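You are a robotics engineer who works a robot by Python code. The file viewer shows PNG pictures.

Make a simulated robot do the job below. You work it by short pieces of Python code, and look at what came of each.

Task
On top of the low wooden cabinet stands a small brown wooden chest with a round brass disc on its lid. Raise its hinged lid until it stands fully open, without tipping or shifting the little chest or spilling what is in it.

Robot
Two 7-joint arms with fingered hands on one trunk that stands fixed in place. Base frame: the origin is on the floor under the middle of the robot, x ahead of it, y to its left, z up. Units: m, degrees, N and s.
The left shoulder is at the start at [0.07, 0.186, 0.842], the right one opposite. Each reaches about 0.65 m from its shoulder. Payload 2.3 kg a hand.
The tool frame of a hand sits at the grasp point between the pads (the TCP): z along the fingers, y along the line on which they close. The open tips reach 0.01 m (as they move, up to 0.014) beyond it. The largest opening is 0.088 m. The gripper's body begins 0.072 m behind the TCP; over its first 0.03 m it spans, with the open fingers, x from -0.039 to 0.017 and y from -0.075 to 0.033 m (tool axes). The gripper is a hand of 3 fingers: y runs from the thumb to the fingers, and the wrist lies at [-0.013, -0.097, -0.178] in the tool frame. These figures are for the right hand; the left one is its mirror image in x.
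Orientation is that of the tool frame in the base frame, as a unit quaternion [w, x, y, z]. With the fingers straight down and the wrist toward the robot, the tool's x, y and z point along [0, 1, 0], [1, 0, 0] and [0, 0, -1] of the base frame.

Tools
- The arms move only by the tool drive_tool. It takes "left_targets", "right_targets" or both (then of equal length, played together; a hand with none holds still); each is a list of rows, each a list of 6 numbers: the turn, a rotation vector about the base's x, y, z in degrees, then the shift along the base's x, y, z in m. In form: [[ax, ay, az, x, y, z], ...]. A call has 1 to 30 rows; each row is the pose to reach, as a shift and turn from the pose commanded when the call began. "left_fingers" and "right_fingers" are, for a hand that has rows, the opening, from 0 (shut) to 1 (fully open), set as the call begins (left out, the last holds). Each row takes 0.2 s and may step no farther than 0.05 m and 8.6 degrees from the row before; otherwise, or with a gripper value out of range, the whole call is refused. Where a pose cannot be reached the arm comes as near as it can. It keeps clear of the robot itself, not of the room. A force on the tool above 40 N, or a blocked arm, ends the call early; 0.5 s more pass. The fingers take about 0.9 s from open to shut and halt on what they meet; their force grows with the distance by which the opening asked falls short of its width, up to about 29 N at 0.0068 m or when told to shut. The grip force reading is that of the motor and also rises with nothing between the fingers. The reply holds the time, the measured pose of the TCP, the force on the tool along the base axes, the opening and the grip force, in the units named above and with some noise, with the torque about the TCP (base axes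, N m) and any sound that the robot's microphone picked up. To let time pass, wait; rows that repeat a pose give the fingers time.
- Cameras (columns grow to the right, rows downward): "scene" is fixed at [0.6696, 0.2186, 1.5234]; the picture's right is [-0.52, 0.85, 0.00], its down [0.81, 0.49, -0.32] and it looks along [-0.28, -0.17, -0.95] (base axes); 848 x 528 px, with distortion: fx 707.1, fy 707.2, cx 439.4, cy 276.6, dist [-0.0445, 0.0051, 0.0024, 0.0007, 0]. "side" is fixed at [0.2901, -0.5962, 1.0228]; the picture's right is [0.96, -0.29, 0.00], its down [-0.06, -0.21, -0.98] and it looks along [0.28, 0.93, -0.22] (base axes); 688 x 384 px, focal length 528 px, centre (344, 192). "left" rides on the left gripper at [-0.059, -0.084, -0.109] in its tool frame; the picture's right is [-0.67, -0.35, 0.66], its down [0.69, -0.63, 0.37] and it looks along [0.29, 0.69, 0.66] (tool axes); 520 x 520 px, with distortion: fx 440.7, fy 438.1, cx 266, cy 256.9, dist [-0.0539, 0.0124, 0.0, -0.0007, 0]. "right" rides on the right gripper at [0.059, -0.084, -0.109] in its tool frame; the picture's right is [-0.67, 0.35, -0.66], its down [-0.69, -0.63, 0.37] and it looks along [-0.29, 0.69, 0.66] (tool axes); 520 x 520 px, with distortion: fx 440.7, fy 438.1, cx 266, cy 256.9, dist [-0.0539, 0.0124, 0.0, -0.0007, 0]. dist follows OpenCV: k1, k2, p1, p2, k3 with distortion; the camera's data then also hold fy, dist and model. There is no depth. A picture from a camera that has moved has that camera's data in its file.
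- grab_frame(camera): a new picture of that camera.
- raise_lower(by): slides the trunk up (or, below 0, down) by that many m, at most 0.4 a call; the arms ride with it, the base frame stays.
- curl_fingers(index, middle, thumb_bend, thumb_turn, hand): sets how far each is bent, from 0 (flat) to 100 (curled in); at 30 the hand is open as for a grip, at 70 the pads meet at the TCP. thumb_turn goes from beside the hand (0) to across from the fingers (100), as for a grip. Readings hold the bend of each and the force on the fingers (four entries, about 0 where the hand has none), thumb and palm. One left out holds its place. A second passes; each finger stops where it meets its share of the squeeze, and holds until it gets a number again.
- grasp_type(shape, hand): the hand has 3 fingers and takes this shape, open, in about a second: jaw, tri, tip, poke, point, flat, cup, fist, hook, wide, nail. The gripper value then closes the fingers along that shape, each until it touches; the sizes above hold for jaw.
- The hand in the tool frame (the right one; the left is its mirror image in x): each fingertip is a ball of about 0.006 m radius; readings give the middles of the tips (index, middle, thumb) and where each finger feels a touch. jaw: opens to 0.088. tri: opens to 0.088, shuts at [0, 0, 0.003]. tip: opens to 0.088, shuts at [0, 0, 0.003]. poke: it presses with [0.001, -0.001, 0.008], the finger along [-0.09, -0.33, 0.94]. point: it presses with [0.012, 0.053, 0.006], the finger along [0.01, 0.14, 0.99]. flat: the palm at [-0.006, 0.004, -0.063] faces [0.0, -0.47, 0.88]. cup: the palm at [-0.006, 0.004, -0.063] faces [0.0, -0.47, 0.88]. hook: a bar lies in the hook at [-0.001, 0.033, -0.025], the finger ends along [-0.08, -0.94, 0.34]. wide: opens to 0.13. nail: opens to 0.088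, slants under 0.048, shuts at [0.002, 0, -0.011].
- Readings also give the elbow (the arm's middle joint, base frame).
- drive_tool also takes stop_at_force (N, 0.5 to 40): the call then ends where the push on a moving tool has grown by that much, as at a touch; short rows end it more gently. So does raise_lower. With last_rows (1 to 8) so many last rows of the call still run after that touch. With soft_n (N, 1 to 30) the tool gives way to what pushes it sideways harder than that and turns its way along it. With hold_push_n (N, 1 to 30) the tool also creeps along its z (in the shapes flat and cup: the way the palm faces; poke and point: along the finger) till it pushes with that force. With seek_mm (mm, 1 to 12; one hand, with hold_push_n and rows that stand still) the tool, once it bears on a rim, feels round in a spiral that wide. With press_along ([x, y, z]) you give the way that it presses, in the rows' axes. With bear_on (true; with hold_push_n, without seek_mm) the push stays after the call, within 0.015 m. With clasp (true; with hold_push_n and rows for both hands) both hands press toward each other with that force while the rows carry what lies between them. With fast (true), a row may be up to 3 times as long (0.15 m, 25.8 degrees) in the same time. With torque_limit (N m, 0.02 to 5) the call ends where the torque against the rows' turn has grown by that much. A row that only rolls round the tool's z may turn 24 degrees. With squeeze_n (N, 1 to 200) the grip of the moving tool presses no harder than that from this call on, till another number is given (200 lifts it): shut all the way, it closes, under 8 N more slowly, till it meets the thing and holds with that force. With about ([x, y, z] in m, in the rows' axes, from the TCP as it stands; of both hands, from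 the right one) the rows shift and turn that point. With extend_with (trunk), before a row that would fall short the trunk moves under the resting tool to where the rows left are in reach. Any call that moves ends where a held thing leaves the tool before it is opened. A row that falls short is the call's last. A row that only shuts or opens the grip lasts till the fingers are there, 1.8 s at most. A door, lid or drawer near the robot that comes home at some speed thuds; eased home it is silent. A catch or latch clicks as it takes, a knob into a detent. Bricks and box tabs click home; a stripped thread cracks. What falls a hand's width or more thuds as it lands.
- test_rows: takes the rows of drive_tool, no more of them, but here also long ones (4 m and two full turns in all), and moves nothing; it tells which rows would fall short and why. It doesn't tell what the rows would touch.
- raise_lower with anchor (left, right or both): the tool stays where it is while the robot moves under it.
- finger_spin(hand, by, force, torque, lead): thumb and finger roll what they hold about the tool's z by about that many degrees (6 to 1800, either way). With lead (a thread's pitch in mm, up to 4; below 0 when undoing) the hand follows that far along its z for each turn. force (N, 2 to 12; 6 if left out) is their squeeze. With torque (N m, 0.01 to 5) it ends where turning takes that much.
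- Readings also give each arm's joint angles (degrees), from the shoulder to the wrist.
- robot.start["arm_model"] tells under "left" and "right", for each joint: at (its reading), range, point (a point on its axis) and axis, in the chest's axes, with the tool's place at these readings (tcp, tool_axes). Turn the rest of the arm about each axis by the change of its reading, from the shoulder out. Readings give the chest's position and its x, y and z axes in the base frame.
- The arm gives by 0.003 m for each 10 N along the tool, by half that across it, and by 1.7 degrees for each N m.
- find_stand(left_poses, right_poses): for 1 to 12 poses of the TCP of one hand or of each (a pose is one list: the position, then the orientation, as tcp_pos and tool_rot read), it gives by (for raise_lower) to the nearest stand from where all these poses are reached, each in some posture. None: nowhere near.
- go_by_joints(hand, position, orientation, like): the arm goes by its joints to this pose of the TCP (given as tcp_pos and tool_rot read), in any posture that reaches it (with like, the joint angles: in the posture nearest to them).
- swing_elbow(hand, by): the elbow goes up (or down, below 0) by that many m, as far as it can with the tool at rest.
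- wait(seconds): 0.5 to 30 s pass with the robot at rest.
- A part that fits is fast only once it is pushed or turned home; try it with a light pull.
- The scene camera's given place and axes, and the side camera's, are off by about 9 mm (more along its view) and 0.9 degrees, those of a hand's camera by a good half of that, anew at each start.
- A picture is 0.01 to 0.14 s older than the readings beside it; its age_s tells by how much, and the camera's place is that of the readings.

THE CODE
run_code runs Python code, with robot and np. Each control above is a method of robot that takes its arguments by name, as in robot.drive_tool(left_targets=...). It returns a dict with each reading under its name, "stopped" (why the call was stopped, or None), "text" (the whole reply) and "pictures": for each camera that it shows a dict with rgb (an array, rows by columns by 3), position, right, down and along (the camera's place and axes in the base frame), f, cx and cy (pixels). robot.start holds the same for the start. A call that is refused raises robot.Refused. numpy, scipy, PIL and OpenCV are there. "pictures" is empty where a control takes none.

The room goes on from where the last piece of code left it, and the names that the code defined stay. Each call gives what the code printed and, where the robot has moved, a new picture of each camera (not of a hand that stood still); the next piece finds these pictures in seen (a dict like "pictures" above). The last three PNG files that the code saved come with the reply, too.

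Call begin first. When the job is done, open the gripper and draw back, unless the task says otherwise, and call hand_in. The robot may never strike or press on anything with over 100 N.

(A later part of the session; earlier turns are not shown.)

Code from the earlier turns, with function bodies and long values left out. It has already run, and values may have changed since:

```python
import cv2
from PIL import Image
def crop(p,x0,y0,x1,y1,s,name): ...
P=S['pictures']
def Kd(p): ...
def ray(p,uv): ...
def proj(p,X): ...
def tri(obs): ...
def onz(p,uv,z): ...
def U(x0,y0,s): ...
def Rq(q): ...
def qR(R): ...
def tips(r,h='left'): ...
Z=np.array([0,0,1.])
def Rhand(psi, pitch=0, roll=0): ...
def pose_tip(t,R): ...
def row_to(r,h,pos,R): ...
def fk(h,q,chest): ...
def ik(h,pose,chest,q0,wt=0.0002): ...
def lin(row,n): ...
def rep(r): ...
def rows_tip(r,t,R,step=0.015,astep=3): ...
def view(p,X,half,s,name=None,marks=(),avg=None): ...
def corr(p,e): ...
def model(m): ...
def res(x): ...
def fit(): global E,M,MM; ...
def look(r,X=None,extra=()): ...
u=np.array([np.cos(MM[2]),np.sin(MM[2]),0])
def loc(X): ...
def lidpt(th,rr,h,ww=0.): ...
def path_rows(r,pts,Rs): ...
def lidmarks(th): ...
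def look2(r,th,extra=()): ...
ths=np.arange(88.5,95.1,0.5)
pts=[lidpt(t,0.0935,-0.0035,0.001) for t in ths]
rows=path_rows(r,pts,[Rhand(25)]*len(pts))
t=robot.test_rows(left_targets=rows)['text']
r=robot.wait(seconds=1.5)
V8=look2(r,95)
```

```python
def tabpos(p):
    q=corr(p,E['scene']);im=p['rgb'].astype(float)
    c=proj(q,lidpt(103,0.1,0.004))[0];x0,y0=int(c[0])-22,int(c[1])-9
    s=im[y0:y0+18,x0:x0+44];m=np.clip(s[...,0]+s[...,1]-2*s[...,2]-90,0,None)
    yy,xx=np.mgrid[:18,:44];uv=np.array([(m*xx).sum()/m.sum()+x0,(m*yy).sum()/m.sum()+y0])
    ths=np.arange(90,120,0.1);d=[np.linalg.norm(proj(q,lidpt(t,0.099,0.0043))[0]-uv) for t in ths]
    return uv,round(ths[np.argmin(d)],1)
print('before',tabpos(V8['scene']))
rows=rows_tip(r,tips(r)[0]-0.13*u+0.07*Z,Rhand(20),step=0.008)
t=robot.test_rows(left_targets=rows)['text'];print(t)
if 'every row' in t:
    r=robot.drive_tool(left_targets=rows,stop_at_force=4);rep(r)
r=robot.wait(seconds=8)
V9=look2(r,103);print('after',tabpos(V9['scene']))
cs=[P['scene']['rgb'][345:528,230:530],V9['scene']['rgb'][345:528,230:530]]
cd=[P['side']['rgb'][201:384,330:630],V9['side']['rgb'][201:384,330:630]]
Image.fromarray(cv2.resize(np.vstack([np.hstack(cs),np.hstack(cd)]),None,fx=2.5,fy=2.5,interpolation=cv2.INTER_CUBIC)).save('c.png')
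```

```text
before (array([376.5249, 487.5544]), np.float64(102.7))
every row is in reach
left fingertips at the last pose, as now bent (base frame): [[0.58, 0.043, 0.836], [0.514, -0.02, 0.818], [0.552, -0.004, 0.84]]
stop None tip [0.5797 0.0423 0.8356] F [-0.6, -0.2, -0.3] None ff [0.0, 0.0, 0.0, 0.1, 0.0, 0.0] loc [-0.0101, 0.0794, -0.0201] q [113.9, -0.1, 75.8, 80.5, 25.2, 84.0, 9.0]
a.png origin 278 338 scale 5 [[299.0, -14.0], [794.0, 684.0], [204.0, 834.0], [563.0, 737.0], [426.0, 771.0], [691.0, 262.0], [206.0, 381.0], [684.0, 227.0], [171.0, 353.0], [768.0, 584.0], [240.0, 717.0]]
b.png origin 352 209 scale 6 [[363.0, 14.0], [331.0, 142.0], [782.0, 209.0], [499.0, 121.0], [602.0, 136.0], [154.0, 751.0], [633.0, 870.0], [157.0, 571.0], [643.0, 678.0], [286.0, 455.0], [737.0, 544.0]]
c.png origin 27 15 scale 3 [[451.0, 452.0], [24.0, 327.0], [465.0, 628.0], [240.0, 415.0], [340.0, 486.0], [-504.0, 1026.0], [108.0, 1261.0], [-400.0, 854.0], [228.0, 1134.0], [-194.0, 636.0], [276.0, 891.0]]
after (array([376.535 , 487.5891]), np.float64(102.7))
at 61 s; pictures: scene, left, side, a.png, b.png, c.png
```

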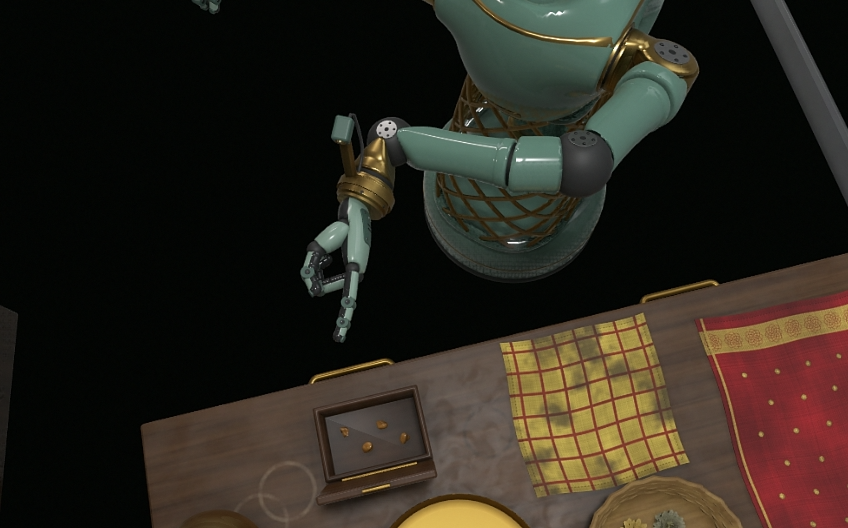

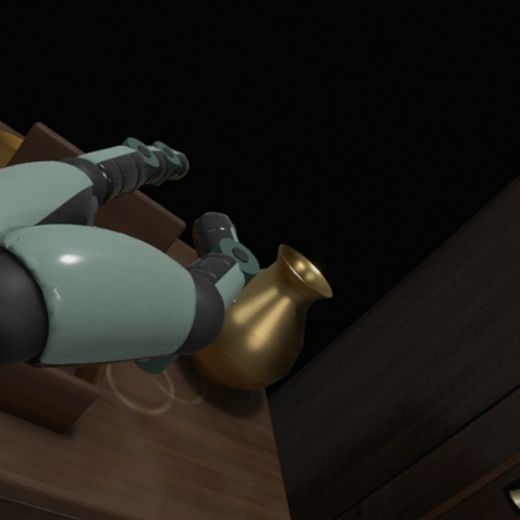

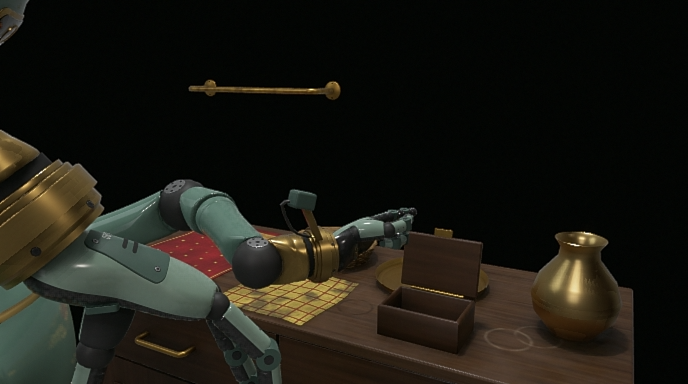

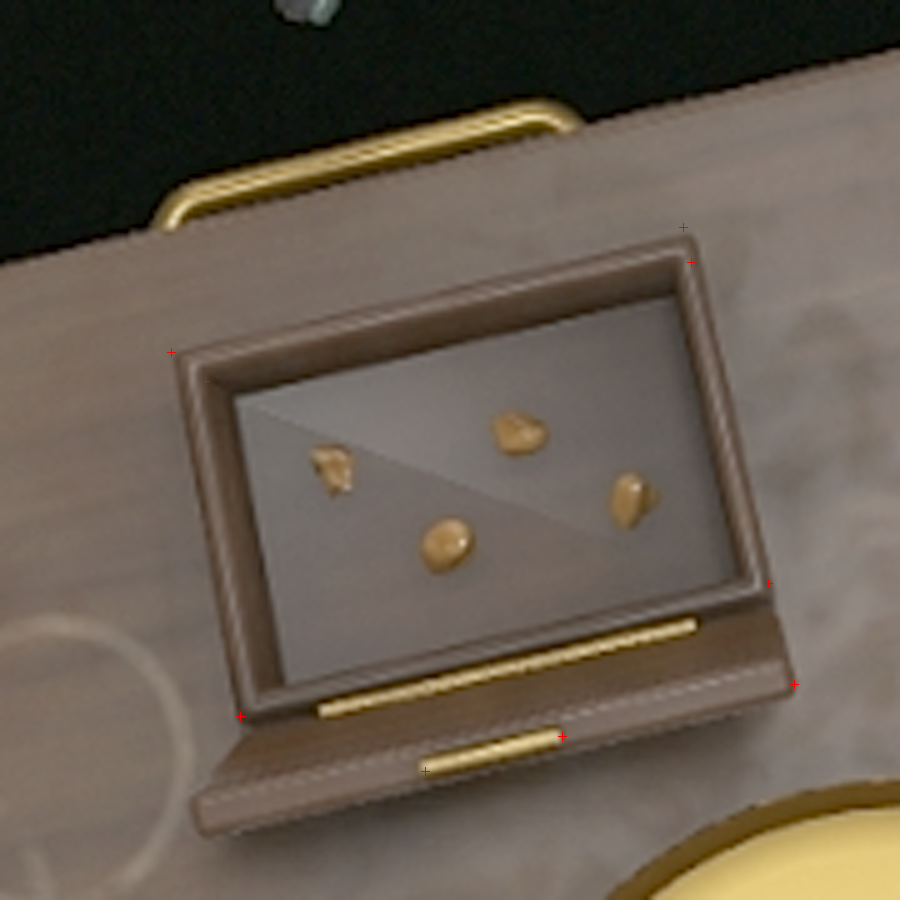

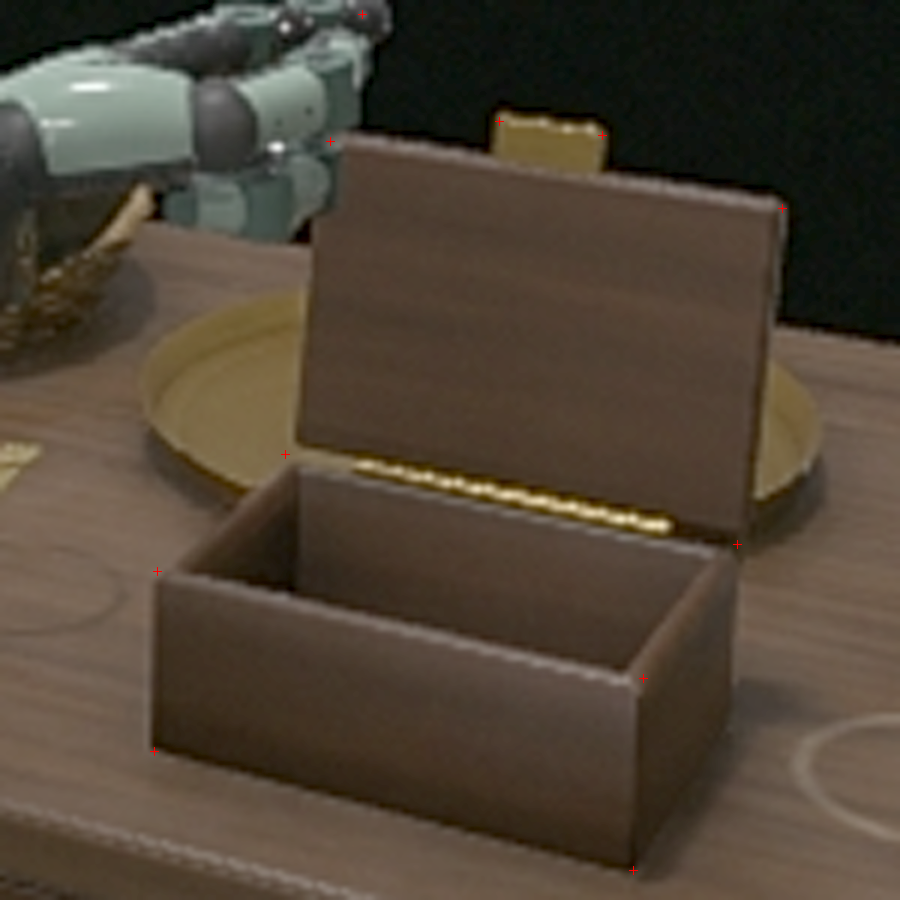

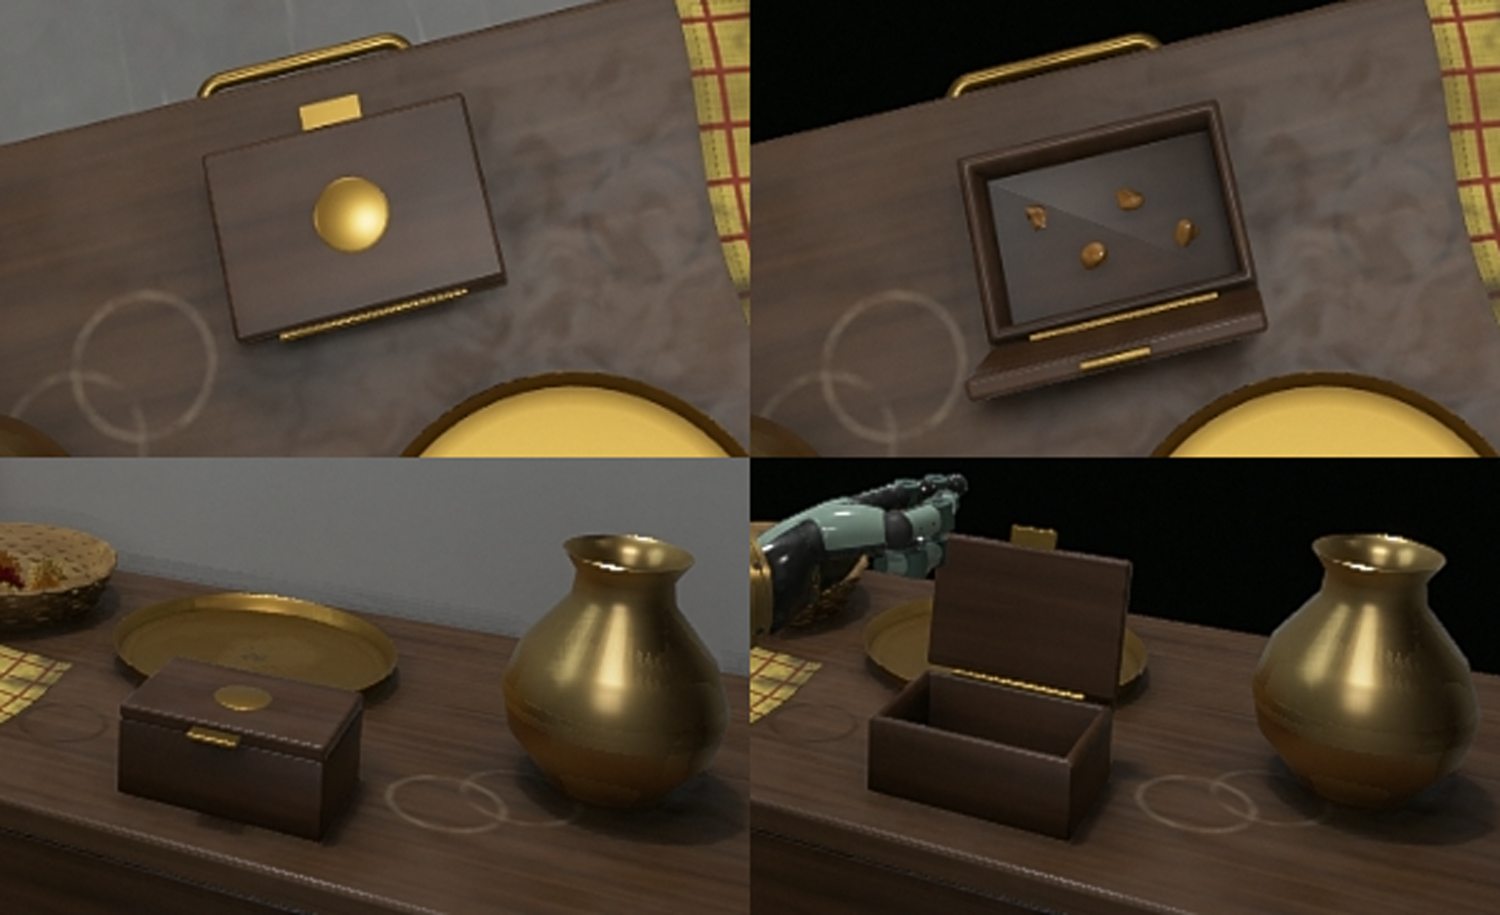

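```python
r=robot.raise_lower(by=0.09);print(r['stopped'])
rows=rows_tip(r,tips(r)[0]+[-0.05,0.03,0],Rhand(12),step=0.01)
t=robot.test_rows(left_targets=rows)['text'];print(t)
if 'every row' in t: r=robot.drive_tool(left_targets=rows)
r=robot.grasp_type(shape='jaw',hand='left')
r=robot.wait(seconds=2);print(r['text']);print(tabpos(robot.grab_frame(camera='scene')['pictures']['scene']))
```

```text
None
every row is in reach
left fingertips at the last pose, as now bent (base frame): [[0.53, 0.072, 0.926], [0.456, 0.02, 0.908], [0.496, 0.03, 0.93]]
time: 67.2
left_tcp_pos: [0.4985, -0.0027, 0.917]
left_tool_rot: [0.671, 0.221, 0.672, -0.222]
left_wrist_force: [-0.9, 0.6, -1.3]
left_mean force: [0.04, 0.09, -0.21]
left_torque: [0.02, -0.02, -0.03]
left_finger_gap: 0.0868
left_gripper_force: 0.0
left_shape: jaw
left_bend: [32.0, 30.0, 33.0, 97.0]
left_finger forces: [0.0, 0.1, 0.1, 0.0, 0.0, 0.0]
left_fingertips: [[-0.0059, 0.0456, 0.0029], [0.0087, 0.0505, 0.0043], [0.0003, -0.051, 0.0008]]
left_joint angles: [118.0, 17.8, 77.2, 112.7, 23.4, 89.6, 13.1]
left_elbow: [0.2716, 0.2381, 0.9421]
right_tcp_pos: [0.2711, -0.3202, 0.9238]
right_tool_rot: [-0.001, 0.707, 0.707, -0.001]
right_wrist_force: [-0.2, 0.1, -0.2]
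right_mean force: [-0.19, 0.18, -0.06]
right_torque: [-0.01, -0.02, -0.01]
right_finger_gap: 0.0878
right_gripper_force: 0.1
right_shape: jaw
right_bend: [30.0, 30.0, 30.0, 97.0]
right_finger forces: [0.1, 0.0, 0.1, 0.1, 0.1, 0.1]
right_fingertips: [[0.0048, 0.0491, 0.0017], [-0.0089, 0.0498, 0.0028], [0.0003, -0.0502, 0.0007]]
right_joint angles: [170.2, 75.2, 76.7, 101.3, -73.1, -115.6, 28.6]
right_elbow: [0.0888, -0.4013, 0.9195]
trunk travel left (down, up): [-0.4, 0.44]
chest position: [0.0027, -0.0028, 0.8426]
chest axes: [[1.0, 0.0, -0.0036], [0.0, 1.0, 0.0022], [0.0036, -0.0022, 1.0]]
(array([376.3569, 487.5578]), np.float64(102.7))
at 67 s; pictures: scene, right, left, side
```

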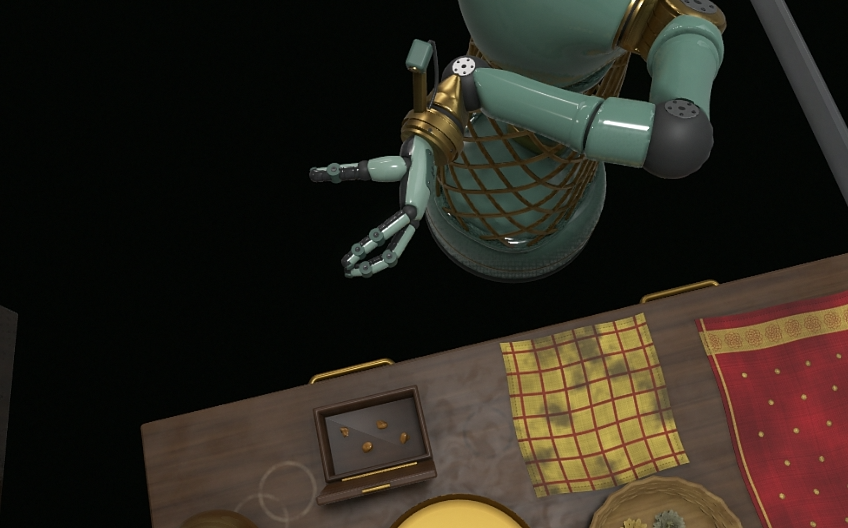

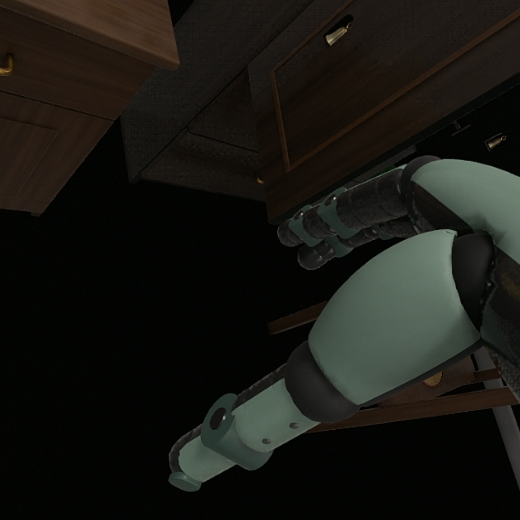

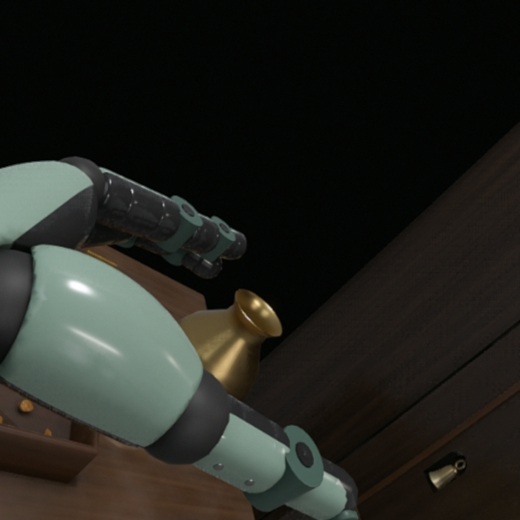

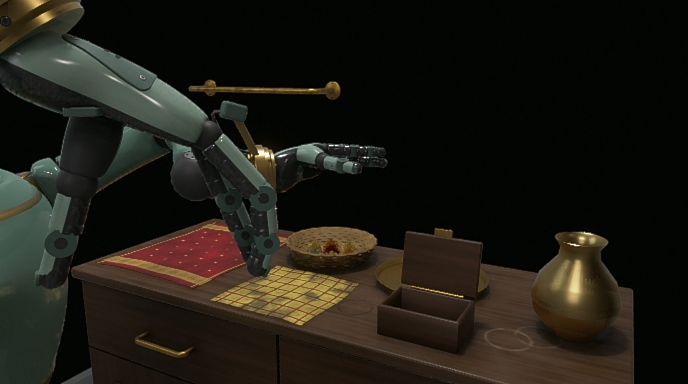

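Request:
hand_in()

```text
Handed in.
```

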